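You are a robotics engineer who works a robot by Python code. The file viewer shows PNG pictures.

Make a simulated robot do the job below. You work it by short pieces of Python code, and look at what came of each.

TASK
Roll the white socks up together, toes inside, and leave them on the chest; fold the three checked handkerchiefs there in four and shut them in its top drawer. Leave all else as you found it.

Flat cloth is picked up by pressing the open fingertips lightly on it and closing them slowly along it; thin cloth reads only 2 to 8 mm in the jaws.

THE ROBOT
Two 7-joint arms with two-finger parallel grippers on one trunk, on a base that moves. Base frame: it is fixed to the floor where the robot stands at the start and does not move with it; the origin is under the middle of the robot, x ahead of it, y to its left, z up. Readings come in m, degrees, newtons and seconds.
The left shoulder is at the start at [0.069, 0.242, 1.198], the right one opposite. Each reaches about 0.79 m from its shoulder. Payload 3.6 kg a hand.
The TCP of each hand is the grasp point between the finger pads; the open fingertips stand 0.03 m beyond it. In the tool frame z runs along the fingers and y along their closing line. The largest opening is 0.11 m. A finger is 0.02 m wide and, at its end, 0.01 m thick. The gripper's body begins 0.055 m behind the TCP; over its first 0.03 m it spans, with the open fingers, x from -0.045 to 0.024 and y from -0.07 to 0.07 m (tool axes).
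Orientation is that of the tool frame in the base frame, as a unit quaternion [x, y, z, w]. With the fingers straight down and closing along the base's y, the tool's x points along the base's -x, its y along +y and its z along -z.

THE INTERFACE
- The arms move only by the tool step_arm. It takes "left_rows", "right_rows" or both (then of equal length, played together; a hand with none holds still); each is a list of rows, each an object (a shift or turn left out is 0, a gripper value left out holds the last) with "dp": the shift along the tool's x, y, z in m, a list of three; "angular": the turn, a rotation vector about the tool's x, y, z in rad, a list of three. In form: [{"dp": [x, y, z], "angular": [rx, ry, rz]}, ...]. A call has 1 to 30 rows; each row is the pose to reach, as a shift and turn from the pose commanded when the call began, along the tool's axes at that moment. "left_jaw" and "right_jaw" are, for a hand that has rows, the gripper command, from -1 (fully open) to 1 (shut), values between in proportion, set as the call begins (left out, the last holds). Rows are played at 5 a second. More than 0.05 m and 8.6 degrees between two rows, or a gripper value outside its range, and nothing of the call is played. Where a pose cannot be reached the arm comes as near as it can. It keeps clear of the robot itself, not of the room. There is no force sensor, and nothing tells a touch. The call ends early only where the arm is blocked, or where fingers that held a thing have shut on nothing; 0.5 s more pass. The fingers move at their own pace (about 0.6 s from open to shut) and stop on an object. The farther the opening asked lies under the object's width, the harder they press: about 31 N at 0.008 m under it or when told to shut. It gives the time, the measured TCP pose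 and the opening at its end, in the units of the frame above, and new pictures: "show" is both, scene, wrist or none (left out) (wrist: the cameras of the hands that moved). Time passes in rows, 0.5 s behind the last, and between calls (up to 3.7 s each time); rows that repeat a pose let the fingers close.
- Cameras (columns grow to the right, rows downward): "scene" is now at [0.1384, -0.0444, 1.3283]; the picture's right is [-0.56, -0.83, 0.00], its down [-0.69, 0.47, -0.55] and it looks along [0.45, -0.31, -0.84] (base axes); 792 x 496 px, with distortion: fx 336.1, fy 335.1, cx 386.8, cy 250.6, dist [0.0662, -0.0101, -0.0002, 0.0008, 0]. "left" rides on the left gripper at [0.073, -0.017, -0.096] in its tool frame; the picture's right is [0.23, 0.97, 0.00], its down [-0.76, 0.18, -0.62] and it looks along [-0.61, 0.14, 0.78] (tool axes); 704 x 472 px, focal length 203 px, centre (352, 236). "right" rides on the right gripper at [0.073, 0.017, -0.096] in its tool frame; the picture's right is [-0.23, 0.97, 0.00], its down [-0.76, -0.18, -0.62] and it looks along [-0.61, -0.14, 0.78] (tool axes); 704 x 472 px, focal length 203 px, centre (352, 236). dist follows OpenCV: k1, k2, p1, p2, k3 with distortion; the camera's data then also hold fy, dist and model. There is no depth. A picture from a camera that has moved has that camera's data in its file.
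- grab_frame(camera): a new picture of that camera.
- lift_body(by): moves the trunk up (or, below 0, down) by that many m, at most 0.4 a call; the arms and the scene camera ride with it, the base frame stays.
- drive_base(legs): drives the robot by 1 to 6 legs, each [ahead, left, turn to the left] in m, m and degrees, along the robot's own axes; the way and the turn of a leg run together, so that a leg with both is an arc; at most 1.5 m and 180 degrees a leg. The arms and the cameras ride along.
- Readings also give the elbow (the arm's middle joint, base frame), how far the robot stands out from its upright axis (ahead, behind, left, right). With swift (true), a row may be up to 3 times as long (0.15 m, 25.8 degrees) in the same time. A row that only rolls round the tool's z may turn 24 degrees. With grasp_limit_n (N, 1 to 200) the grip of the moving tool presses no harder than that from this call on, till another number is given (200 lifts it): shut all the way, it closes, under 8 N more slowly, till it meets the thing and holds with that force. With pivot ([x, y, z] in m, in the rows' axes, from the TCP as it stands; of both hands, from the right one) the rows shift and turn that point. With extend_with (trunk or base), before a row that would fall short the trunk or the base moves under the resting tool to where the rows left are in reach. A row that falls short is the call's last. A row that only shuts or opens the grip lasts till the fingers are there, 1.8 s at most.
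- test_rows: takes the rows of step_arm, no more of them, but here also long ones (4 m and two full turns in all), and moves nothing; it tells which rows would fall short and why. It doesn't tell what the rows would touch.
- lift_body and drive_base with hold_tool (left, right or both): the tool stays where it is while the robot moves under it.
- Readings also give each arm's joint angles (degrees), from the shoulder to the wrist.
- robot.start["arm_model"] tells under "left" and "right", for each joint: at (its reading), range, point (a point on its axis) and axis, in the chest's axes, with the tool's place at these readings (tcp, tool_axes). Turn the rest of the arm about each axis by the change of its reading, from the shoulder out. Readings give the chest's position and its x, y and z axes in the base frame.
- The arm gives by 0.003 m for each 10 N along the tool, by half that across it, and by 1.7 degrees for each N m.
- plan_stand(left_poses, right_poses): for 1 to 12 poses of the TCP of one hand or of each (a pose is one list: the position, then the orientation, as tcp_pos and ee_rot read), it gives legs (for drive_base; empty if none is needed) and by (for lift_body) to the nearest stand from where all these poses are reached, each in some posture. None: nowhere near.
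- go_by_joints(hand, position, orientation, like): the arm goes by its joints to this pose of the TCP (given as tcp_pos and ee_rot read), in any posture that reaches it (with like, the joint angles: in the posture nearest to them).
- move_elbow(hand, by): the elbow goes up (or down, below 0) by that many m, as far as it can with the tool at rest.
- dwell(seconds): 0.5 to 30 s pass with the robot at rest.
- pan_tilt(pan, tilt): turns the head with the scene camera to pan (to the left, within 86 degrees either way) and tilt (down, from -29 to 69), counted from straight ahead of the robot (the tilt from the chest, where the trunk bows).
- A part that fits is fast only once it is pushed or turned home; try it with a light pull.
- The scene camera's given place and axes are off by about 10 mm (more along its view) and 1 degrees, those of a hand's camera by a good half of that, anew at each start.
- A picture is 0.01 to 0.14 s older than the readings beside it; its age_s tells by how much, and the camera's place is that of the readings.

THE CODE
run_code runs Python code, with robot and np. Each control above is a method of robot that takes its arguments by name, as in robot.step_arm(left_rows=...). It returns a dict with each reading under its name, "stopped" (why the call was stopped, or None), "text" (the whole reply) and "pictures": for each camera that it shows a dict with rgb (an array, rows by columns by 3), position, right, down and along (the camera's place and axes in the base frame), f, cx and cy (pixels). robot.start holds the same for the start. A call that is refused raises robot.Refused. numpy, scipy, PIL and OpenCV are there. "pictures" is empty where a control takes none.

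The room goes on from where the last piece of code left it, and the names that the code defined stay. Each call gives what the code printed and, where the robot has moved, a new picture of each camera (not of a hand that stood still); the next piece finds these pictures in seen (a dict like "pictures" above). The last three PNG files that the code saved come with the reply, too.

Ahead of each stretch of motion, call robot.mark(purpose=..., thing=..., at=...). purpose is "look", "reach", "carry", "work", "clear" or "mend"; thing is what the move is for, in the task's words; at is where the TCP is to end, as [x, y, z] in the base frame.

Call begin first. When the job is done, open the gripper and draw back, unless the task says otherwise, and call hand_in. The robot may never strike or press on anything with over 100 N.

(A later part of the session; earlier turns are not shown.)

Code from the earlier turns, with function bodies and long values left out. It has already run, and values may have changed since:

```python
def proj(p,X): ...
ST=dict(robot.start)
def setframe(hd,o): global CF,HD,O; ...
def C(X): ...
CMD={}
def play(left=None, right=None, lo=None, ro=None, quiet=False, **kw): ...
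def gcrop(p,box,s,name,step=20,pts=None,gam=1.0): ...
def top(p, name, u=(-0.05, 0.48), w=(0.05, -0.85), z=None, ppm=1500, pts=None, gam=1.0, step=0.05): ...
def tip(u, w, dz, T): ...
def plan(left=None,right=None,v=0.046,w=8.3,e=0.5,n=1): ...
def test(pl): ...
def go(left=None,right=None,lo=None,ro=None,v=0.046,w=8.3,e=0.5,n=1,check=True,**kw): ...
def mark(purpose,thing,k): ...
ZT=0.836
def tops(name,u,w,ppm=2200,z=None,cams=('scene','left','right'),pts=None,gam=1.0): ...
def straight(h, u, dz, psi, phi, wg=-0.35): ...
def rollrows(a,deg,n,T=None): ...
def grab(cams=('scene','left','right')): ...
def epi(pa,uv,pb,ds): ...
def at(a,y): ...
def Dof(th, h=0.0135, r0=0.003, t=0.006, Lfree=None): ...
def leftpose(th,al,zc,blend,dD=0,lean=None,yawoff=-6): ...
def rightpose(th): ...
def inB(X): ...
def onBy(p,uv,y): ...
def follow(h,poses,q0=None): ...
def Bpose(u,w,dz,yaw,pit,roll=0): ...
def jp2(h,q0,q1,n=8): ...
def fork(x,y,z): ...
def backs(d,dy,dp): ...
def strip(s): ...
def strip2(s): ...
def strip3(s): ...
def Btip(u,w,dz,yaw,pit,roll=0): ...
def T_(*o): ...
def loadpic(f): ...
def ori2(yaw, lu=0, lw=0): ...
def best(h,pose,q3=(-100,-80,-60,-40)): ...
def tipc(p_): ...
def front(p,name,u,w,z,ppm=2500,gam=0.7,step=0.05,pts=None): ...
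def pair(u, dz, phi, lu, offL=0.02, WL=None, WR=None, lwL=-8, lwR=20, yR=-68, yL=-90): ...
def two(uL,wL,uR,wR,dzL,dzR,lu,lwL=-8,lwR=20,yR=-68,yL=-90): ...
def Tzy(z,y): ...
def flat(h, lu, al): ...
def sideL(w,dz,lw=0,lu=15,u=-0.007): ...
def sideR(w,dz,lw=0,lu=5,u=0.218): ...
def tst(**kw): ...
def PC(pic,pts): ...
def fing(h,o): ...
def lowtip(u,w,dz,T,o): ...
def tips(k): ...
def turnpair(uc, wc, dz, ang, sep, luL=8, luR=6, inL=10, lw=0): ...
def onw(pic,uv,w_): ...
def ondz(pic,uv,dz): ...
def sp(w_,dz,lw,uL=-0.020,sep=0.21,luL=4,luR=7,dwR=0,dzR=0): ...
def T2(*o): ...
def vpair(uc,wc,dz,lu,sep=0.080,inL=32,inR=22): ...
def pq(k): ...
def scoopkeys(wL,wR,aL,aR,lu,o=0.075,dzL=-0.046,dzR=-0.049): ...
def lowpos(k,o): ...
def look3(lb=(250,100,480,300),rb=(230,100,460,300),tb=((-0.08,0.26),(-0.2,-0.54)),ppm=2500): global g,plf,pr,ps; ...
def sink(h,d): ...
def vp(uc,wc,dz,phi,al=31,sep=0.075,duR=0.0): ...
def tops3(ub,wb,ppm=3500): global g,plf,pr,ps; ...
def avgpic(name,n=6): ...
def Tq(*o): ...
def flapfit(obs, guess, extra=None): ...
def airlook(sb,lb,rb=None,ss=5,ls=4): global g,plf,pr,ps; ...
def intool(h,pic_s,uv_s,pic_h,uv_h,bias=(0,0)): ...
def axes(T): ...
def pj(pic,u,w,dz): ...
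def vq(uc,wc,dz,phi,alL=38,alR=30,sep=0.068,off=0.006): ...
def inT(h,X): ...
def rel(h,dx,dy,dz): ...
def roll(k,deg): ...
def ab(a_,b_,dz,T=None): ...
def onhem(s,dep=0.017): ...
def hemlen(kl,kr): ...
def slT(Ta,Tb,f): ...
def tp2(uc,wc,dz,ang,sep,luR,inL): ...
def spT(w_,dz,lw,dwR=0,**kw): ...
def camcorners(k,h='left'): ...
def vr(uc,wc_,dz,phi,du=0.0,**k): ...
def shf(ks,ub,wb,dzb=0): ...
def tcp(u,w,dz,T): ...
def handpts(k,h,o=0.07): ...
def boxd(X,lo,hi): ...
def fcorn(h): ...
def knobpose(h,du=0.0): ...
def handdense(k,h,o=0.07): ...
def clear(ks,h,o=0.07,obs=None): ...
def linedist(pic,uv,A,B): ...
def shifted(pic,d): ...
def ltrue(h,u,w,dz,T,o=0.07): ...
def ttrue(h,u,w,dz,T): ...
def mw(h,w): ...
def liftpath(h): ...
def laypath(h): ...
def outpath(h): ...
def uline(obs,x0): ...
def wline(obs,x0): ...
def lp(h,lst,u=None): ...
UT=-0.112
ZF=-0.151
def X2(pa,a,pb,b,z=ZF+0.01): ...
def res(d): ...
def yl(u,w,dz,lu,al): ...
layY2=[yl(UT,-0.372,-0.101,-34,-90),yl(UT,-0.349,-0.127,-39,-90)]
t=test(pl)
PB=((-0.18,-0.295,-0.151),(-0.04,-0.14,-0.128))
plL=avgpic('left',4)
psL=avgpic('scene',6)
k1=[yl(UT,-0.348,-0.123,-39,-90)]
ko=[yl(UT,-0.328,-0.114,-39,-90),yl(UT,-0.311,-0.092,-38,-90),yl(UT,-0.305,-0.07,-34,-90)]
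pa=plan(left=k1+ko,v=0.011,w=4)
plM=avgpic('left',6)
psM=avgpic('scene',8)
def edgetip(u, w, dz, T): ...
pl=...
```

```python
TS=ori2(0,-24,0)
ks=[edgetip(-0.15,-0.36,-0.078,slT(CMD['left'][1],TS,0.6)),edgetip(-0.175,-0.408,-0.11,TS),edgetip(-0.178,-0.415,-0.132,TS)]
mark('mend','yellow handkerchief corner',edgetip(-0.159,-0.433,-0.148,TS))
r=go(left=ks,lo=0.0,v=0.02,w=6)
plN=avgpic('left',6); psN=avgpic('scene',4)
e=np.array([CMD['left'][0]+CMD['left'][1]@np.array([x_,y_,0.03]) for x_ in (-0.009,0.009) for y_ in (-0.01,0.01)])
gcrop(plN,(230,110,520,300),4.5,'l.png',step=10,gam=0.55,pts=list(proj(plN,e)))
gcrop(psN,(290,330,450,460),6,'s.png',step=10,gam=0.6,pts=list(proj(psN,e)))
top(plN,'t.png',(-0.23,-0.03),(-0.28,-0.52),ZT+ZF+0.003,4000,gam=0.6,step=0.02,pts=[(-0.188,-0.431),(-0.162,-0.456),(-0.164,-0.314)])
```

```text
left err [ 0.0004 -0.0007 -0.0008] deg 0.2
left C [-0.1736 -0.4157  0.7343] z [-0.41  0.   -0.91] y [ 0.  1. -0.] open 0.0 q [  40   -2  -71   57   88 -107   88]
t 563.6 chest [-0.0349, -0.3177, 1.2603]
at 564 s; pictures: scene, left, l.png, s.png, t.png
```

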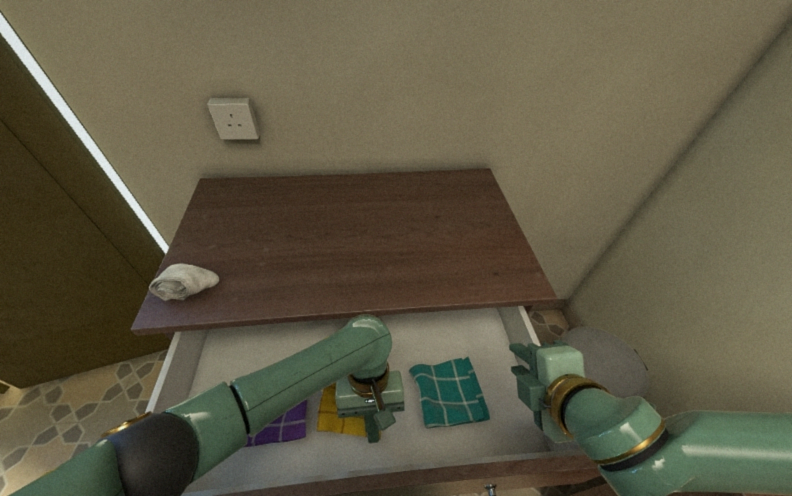

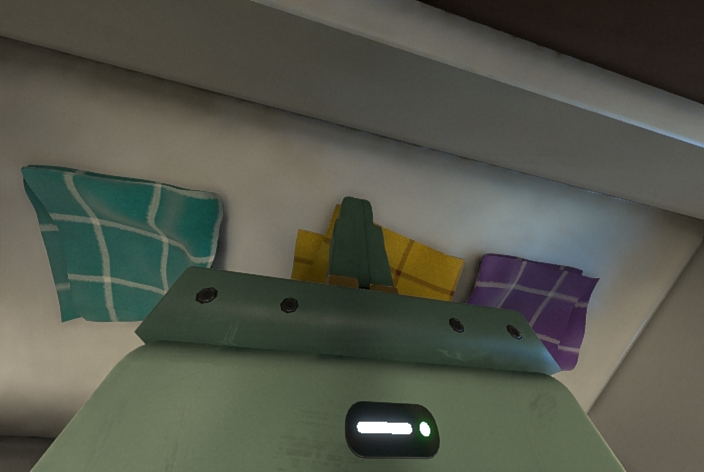

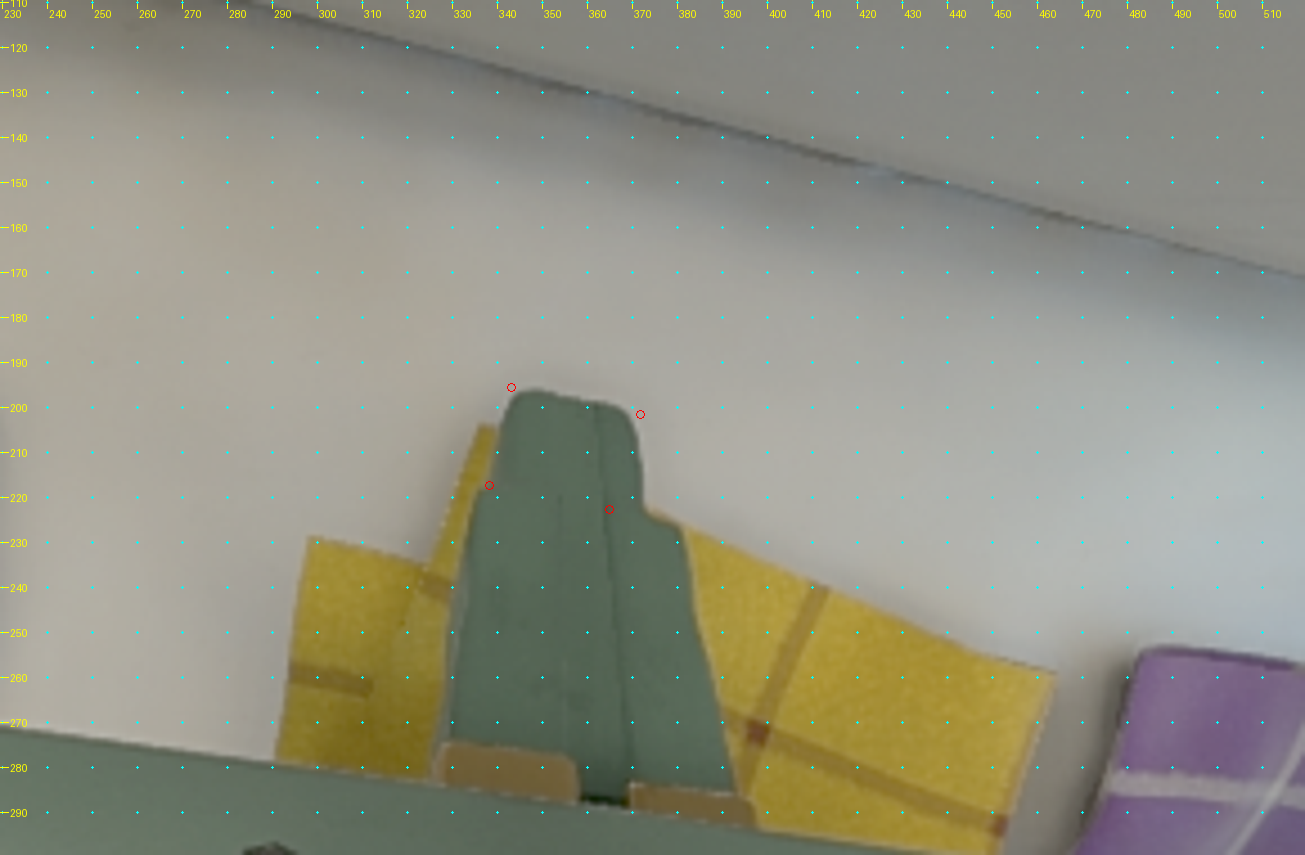

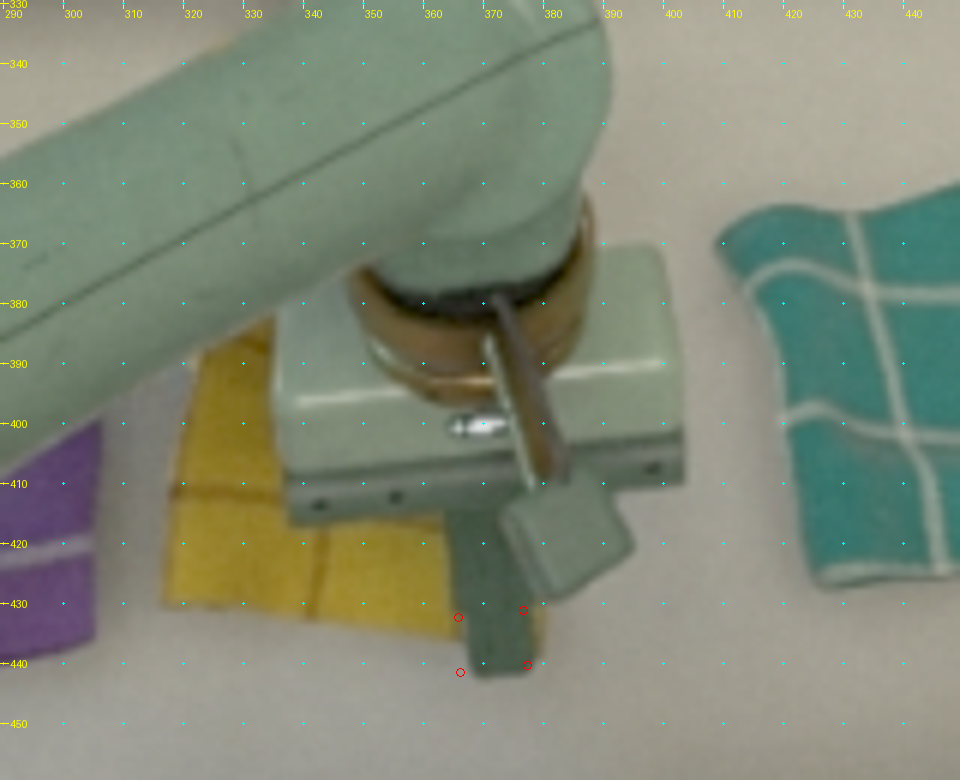

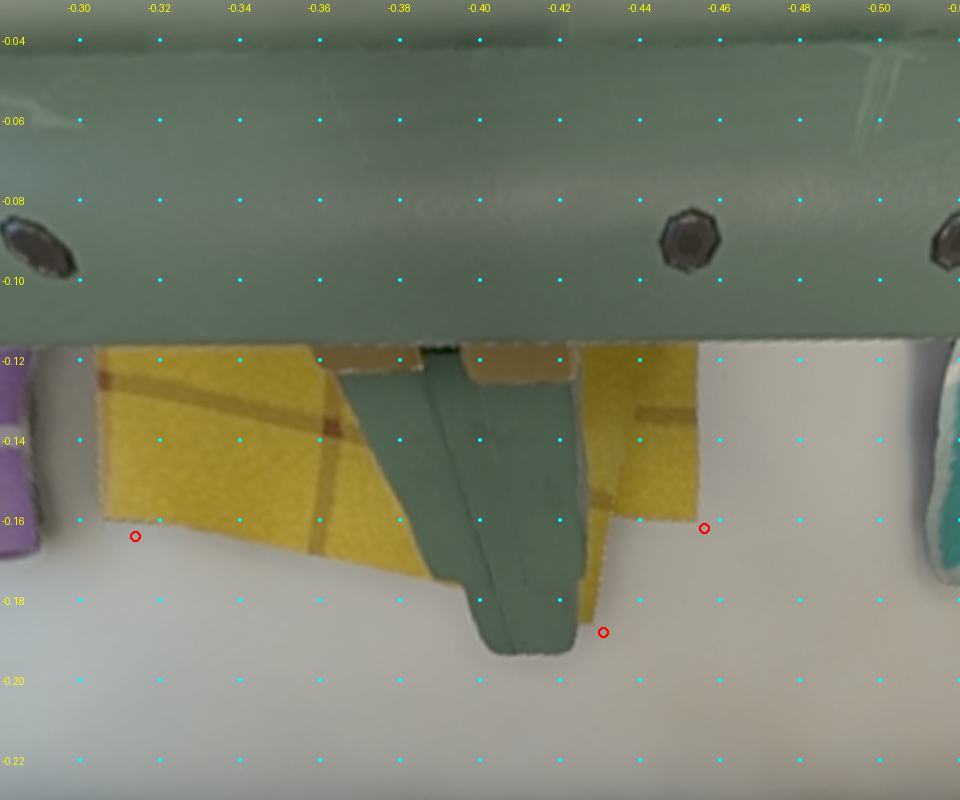

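```python
def ez(h): return float((np.array(ST[h+'_tcp_pos'])-CMD[h][0])[2])
zc=-0.145
r=go(left=[edgetip(-0.172,-0.413,zc,TS)],v=0.005,quiet=True); e0=ez('left'); print(zc,e0)
while ez('left')<0.0002 and zc>-0.156:
    zc-=0.0025
    r=play([edgetip(-0.172,-0.413,zc,TS)],quiet=True); print(round(zc,4),round(ez('left'),4))
plO=avgpic('left',4)
gcrop(plO,(230,110,520,300),4.5,'l.png',step=10,gam=0.55)
```

```text
-0.145 -0.0010669935169602685
-0.1475 -0.0008
-0.15 -0.0007
-0.1525 0.0001
-0.155 0.0026
at 567 s; pictures: scene, left, l.png
```

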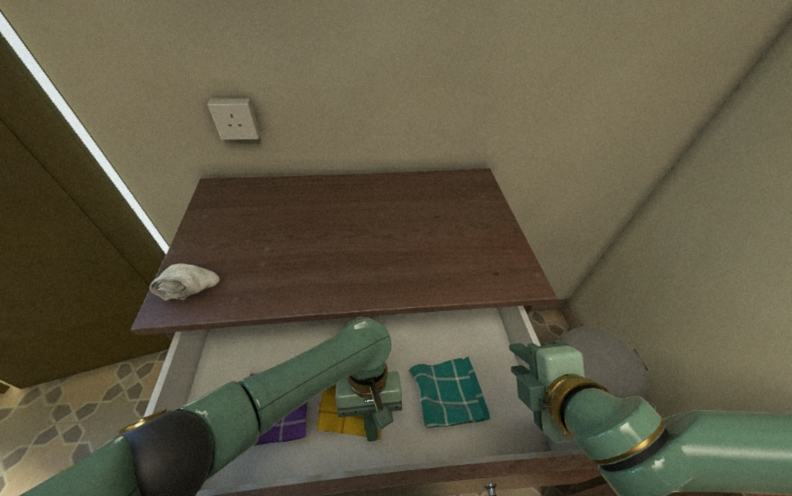

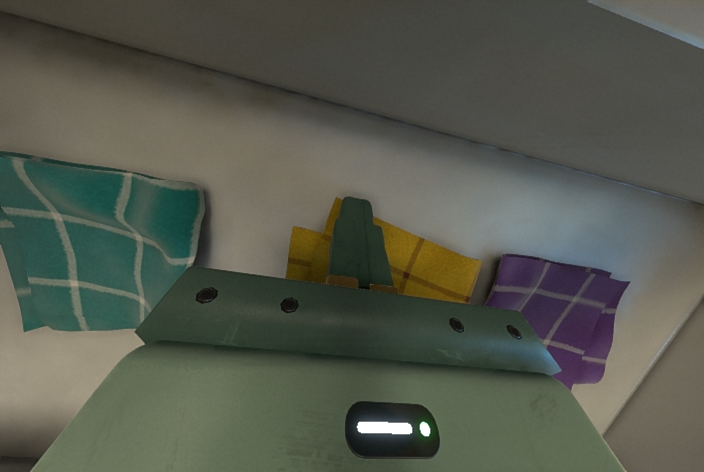

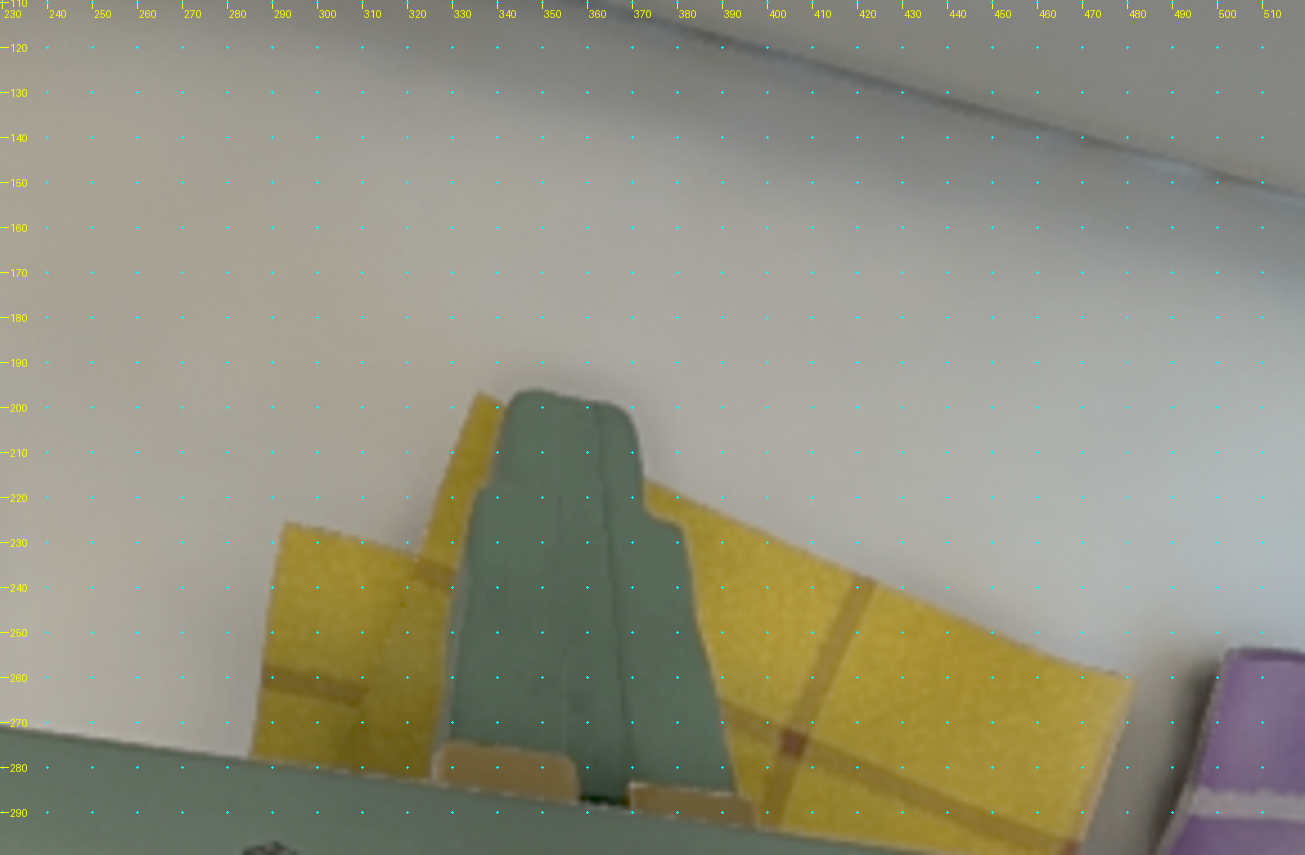

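```python
ks=[edgetip(-0.169,-0.417,-0.1533,TS),edgetip(-0.162,-0.425,-0.153,TS),edgetip(-0.154,-0.432,-0.1525,TS)]
r=go(left=ks,v=0.005)
plO=avgpic('left',4); psO=avgpic('scene',4); prO=avgpic('right',3)
gcrop(plO,(230,110,520,300),4.5,'l.png',step=10,gam=0.55)
gcrop(psO,(290,330,450,460),6,'s.png',step=10,gam=0.6)
top(plO,'t.png',(-0.23,-0.03),(-0.28,-0.52),ZT+ZF+0.003,4000,gam=0.6,step=0.02,pts=[(-0.186,-0.428),(-0.160,-0.454),(-0.160,-0.306)])
```

```text
left err [-0.0002 -0.0006  0.0004] deg 0.2
left C [-0.1502 -0.4326  0.715 ] z [-0.41 -0.   -0.91] y [ 0.  1. -0.] open 0.0 q [ 44 -12 -69  34  84 -98  74]
t 568.3 chest [-0.0353, -0.3176, 1.2604]
at 568 s; pictures: scene, left, l.png, s.png, t.png
```

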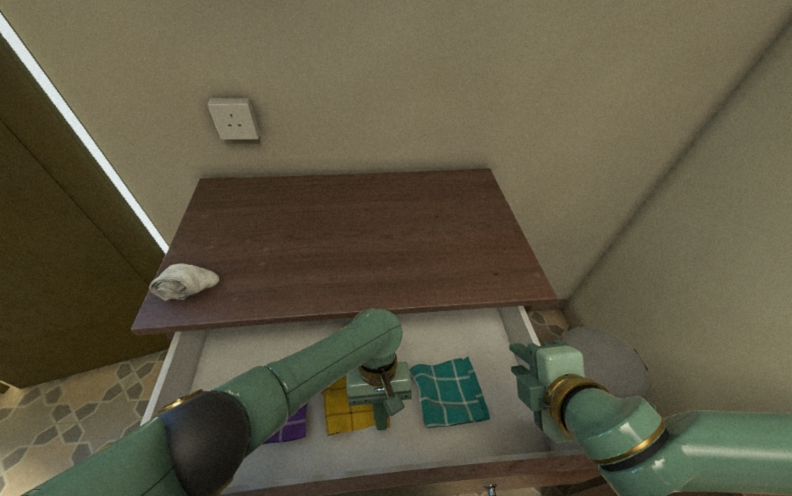

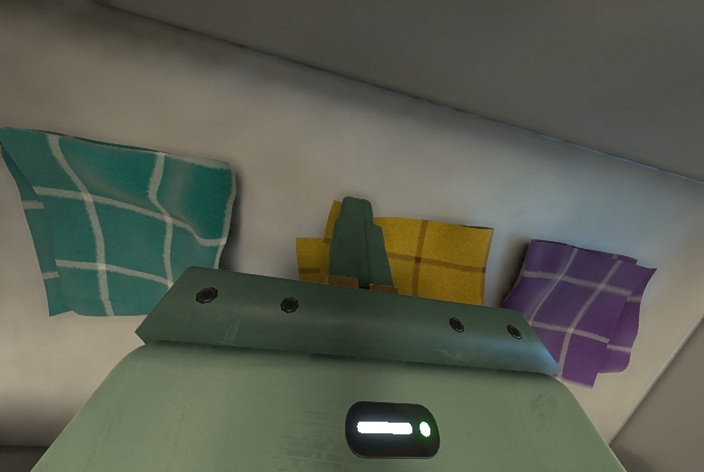

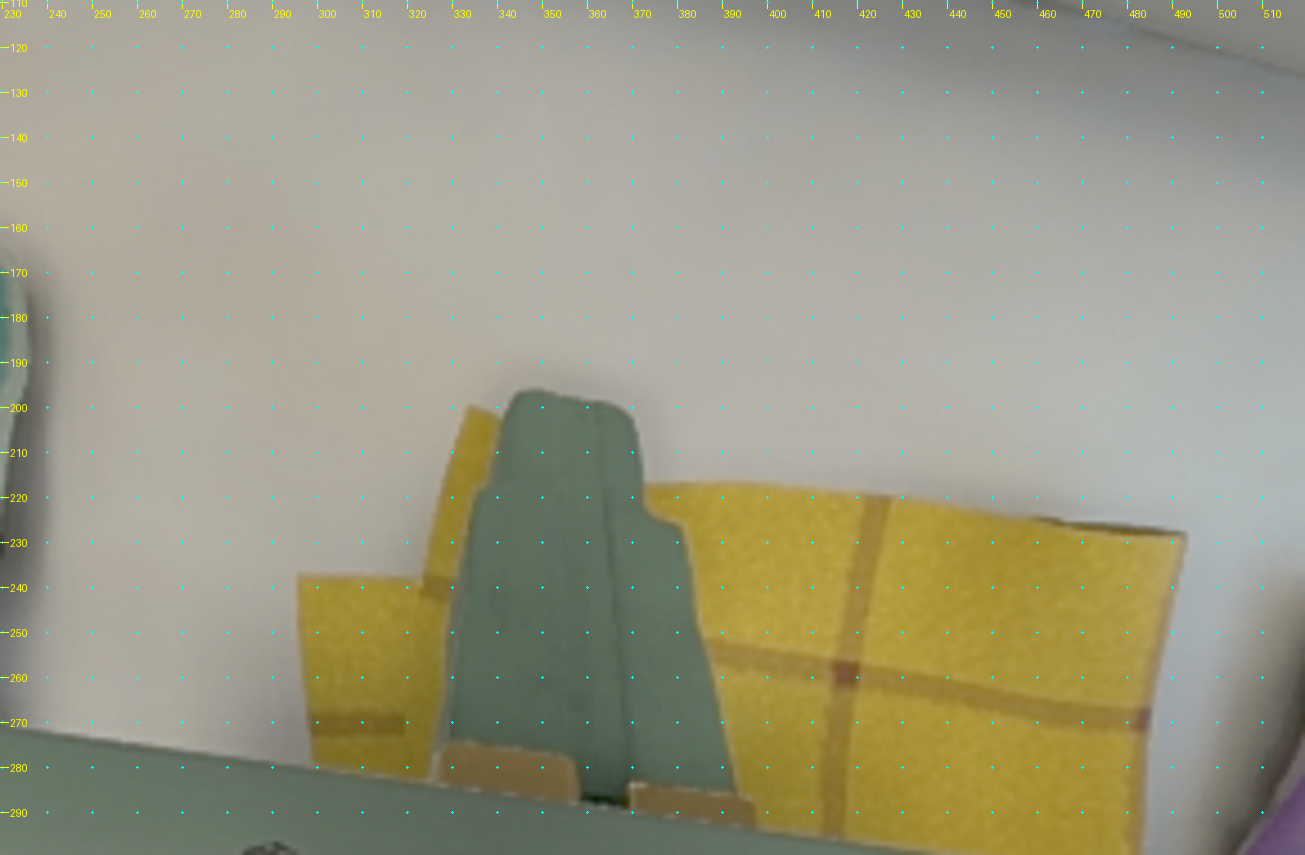

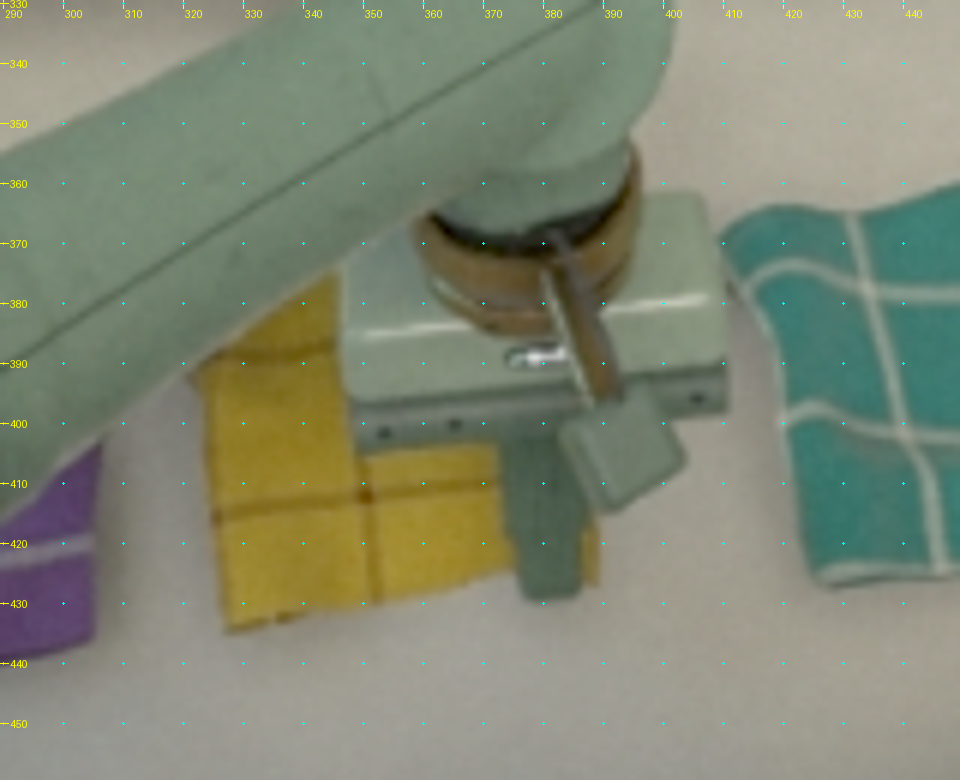

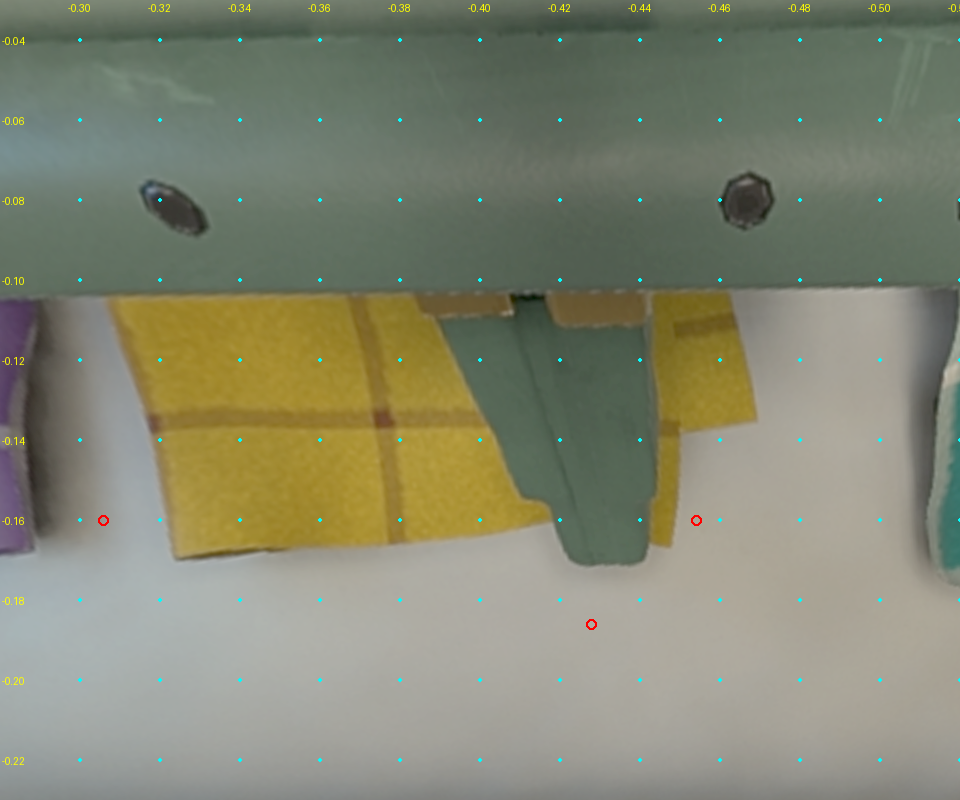

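```python
f1=np.array([-0.159,-0.434]); f2=np.array([-0.116,-0.459]); cc=(f1+f2)/2; dv=f1-f2
yaw=np.degrees(np.arctan2(-dv[0],dv[1])); print(yaw,np.linalg.norm(dv))
TP=ori2(yaw,0,0); print((CF.T@TP).round(2))
T0=CMD['left'][1]
ks=[edgetip(-0.154,-0.432,-0.135,T0),tip(-0.15,-0.438,-0.115,slT(T0,TP,0.45)),tip(cc[0],cc[1],-0.125,TP)]
pl=plan(left=ks,v=0.015,w=7); print(len(pl['left']),test(pl),clear(pl['left'][2:],'left',0.04))
print(tst(left=ks+[tip(cc[0],cc[1],-0.153,TP)],v=0.02,w=8))
```

```text
59.82647997035565 0.04973932046178356
[[-0.5  -0.86  0.  ]
 [-0.86  0.5   0.  ]
 [ 0.    0.   -1.  ]]
16 every row is in reach {'panel': (0.037, 13), 'wl': (0.299, 2), 'wr': (0.188, 13), 'slab': (0.055, 0), 'floor': (0.021, 0)}
every row is in reach
at 568 s; pictures: scene
```

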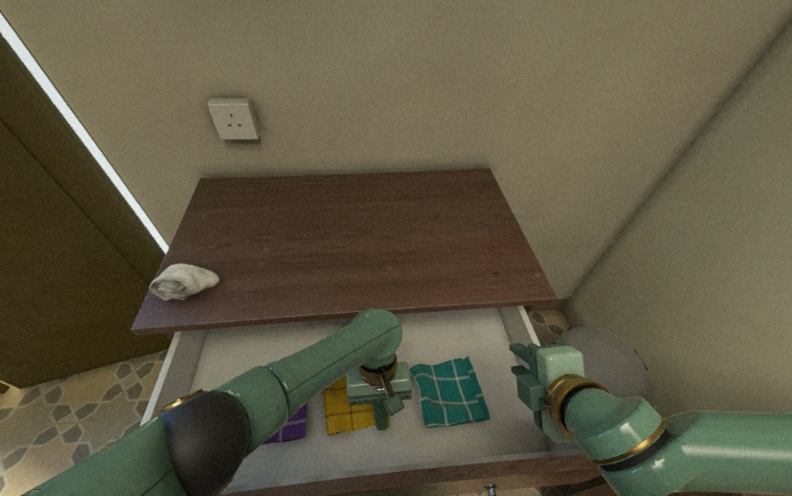

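```python
mark('mend','yellow handkerchief corner',tip(cc[0],cc[1],-0.15,TP))
r=play(pl['left'][:4],quiet=True); print(tips(CMD['left']))
r=play(pl['left'][4:],lo=0.04)
plP=avgpic('left',6); psP=avgpic('scene',4)
def foot(k,o,dz):
    p,T=k; X=C(np.array([p+T@np.array([x_,s*(o/2+d_),0.03]) for s in (-1,1) for x_ in (-0.009,0.009) for d_ in (0,0.009)])); return X[:,:2]
top(plP,'t.png',(-0.21,-0.03),(-0.30,-0.52),ZT+ZF+0.002,5000,gam=0.55,step=0.01,pts=foot(CMD['left'],0.04,0))
gcrop(plP,(230,110,520,300),4.5,'l.png',step=10,gam=0.55)
```

```text
[-0.1588 -0.4337 -0.1207]
left err [ 0.0003 -0.0004 -0.0004] deg 0.1
left C [-0.1372 -0.4469  0.7406] z [ 0.  0. -1.] y [-0.86  0.5  -0.  ] open 0.04 q [ 36  -3 -70  67  58 -98 154]
t 573.1 chest [-0.035, -0.3176, 1.2604]
at 573 s; pictures: scene, left, t.png, l.png
```

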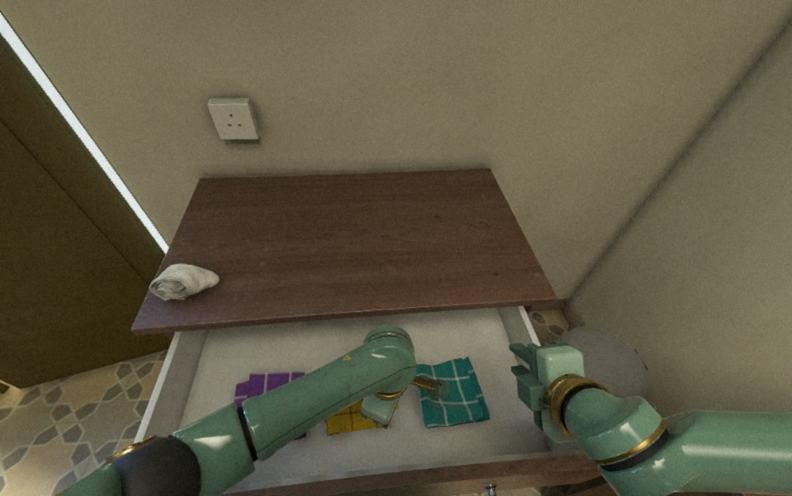

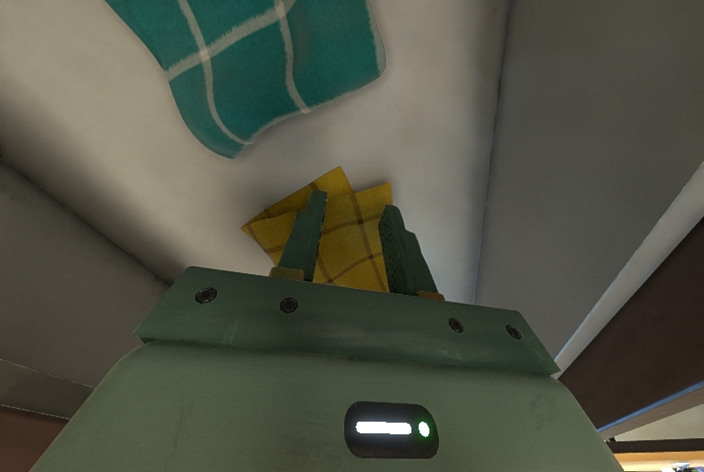

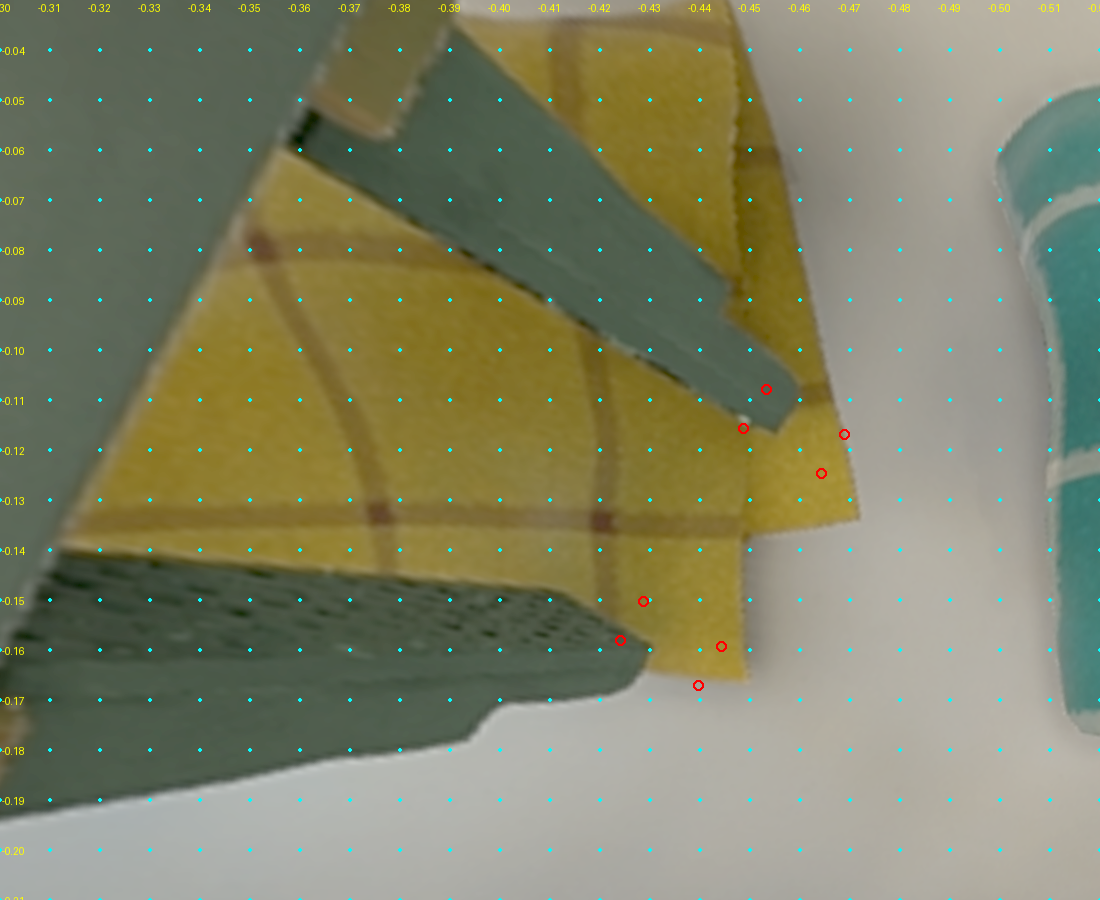

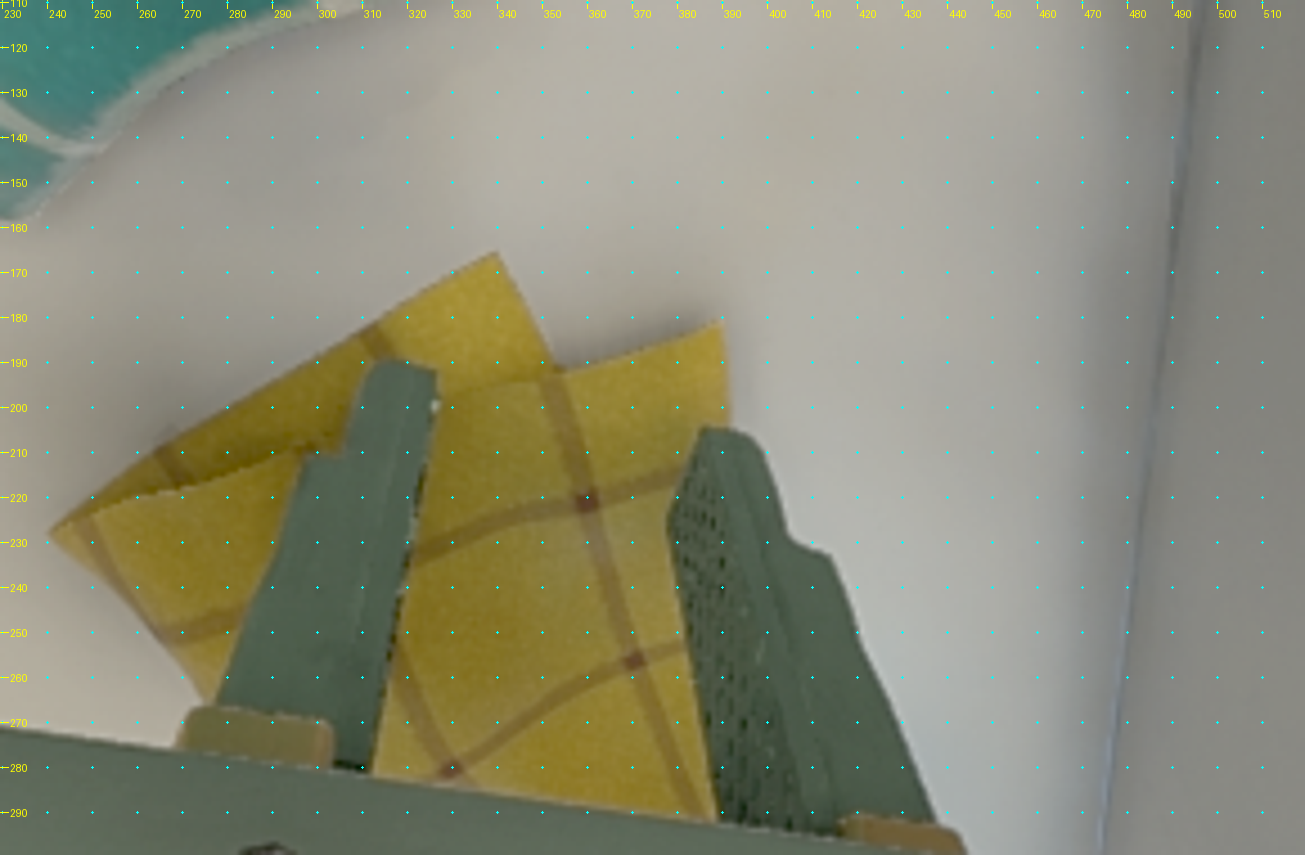

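```python
c2=cc+np.array([-0.001,-0.006])
zc=-0.147
r=go(left=[tip(c2[0],c2[1],-0.137,TP),tip(c2[0],c2[1],zc,TP)],v=0.007,quiet=True); print(zc,ez('left'))
while ez('left')<0.0004 and zc>-0.155:
    zc-=0.0025
    r=play([tip(c2[0],c2[1],zc,TP)],quiet=True); print(round(zc,4),round(ez('left'),4))
plQ=avgpic('left',6)
top(plQ,'t.png',(-0.21,-0.03),(-0.30,-0.52),ZT+ZF+0.002,5000,gam=0.55,step=0.01,pts=foot(CMD['left'],0.04,0))
gcrop(plQ,(260,130,460,280),6,'l.png',step=10,gam=0.55)
```

```text
-0.147 -0.0006999999999999229
-0.1495 -0.0005
-0.152 -0.0001
-0.1545 0.0017
at 576 s; pictures: scene, left, t.png, l.png
```

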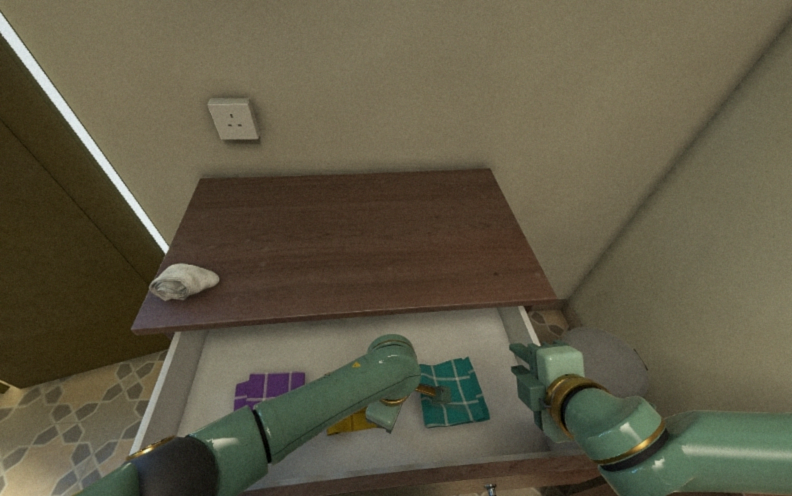

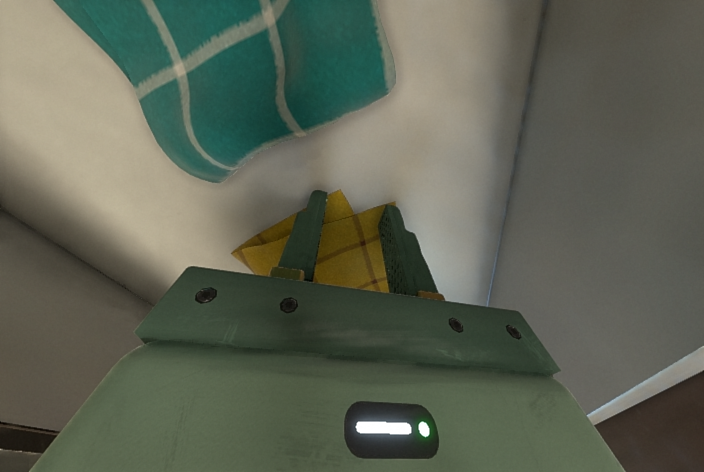

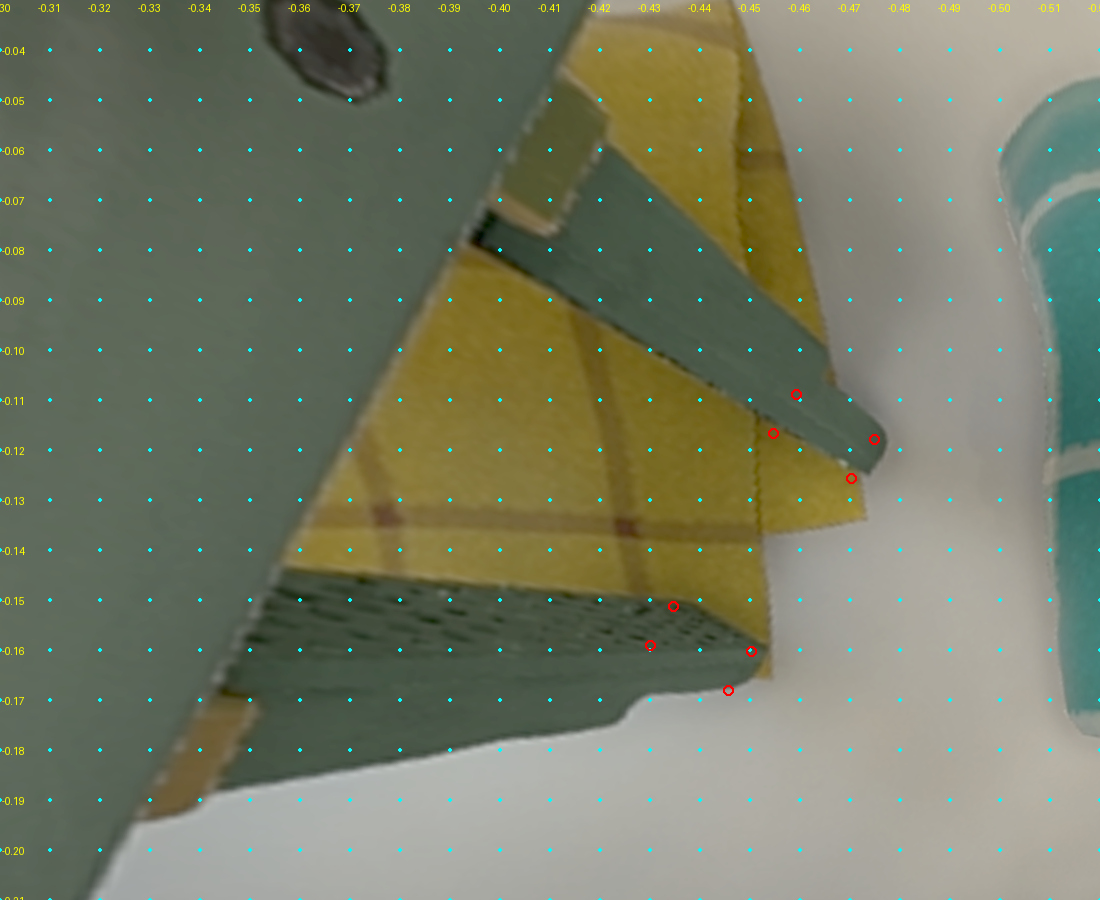

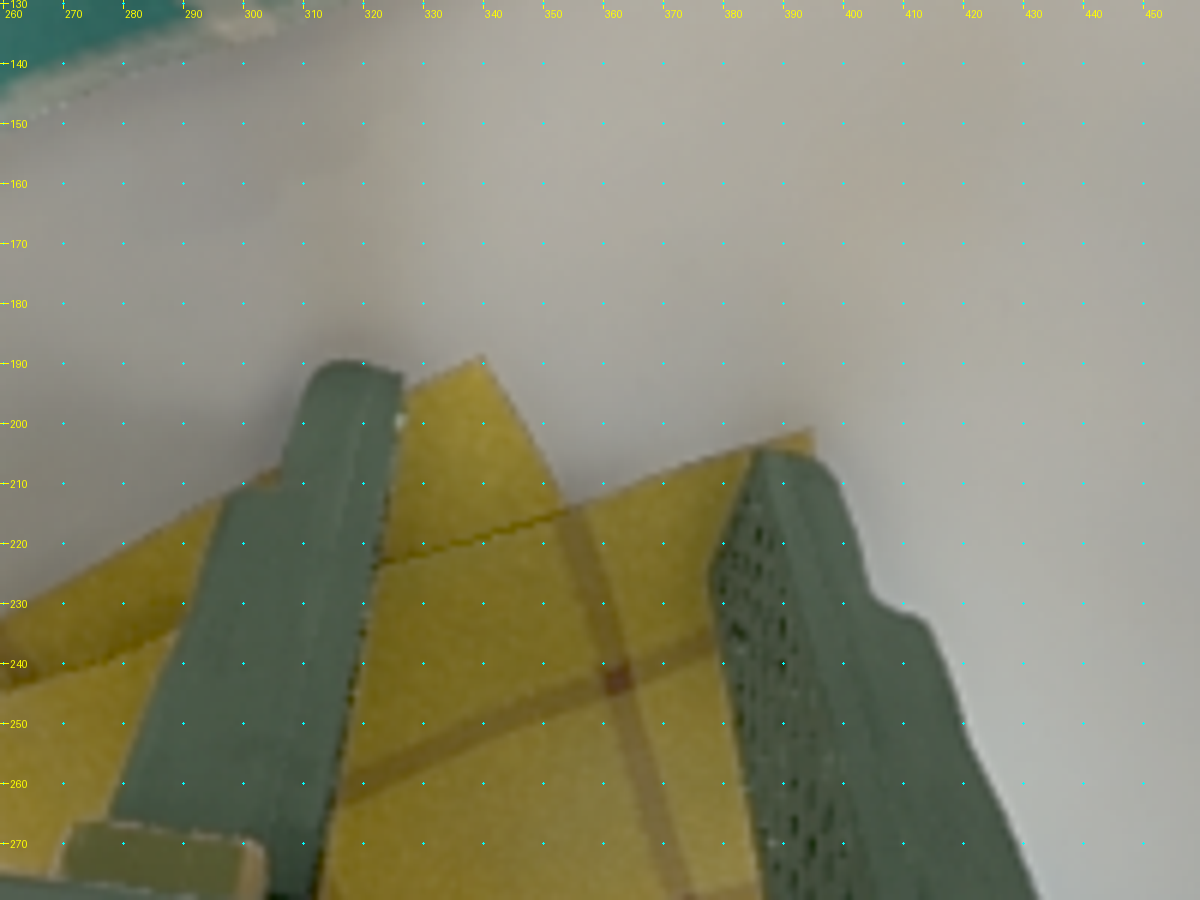

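```python
k=tip(c2[0],c2[1],-0.154,TP)
r=play([k]*2,lo=0.026,quiet=True); print(ST['left_opening'],ez('left'))
plQ=avgpic('left',4)
top(plQ,'t.png',(-0.21,-0.03),(-0.30,-0.52),ZT+ZF+0.002,5000,gam=0.55,step=0.01)
gcrop(plQ,(220,130,460,300),5.5,'l.png',step=10,gam=0.55)
```

```text
0.0253 0.0010999999999999899
at 577 s; pictures: scene, left, t.png, l.png
```

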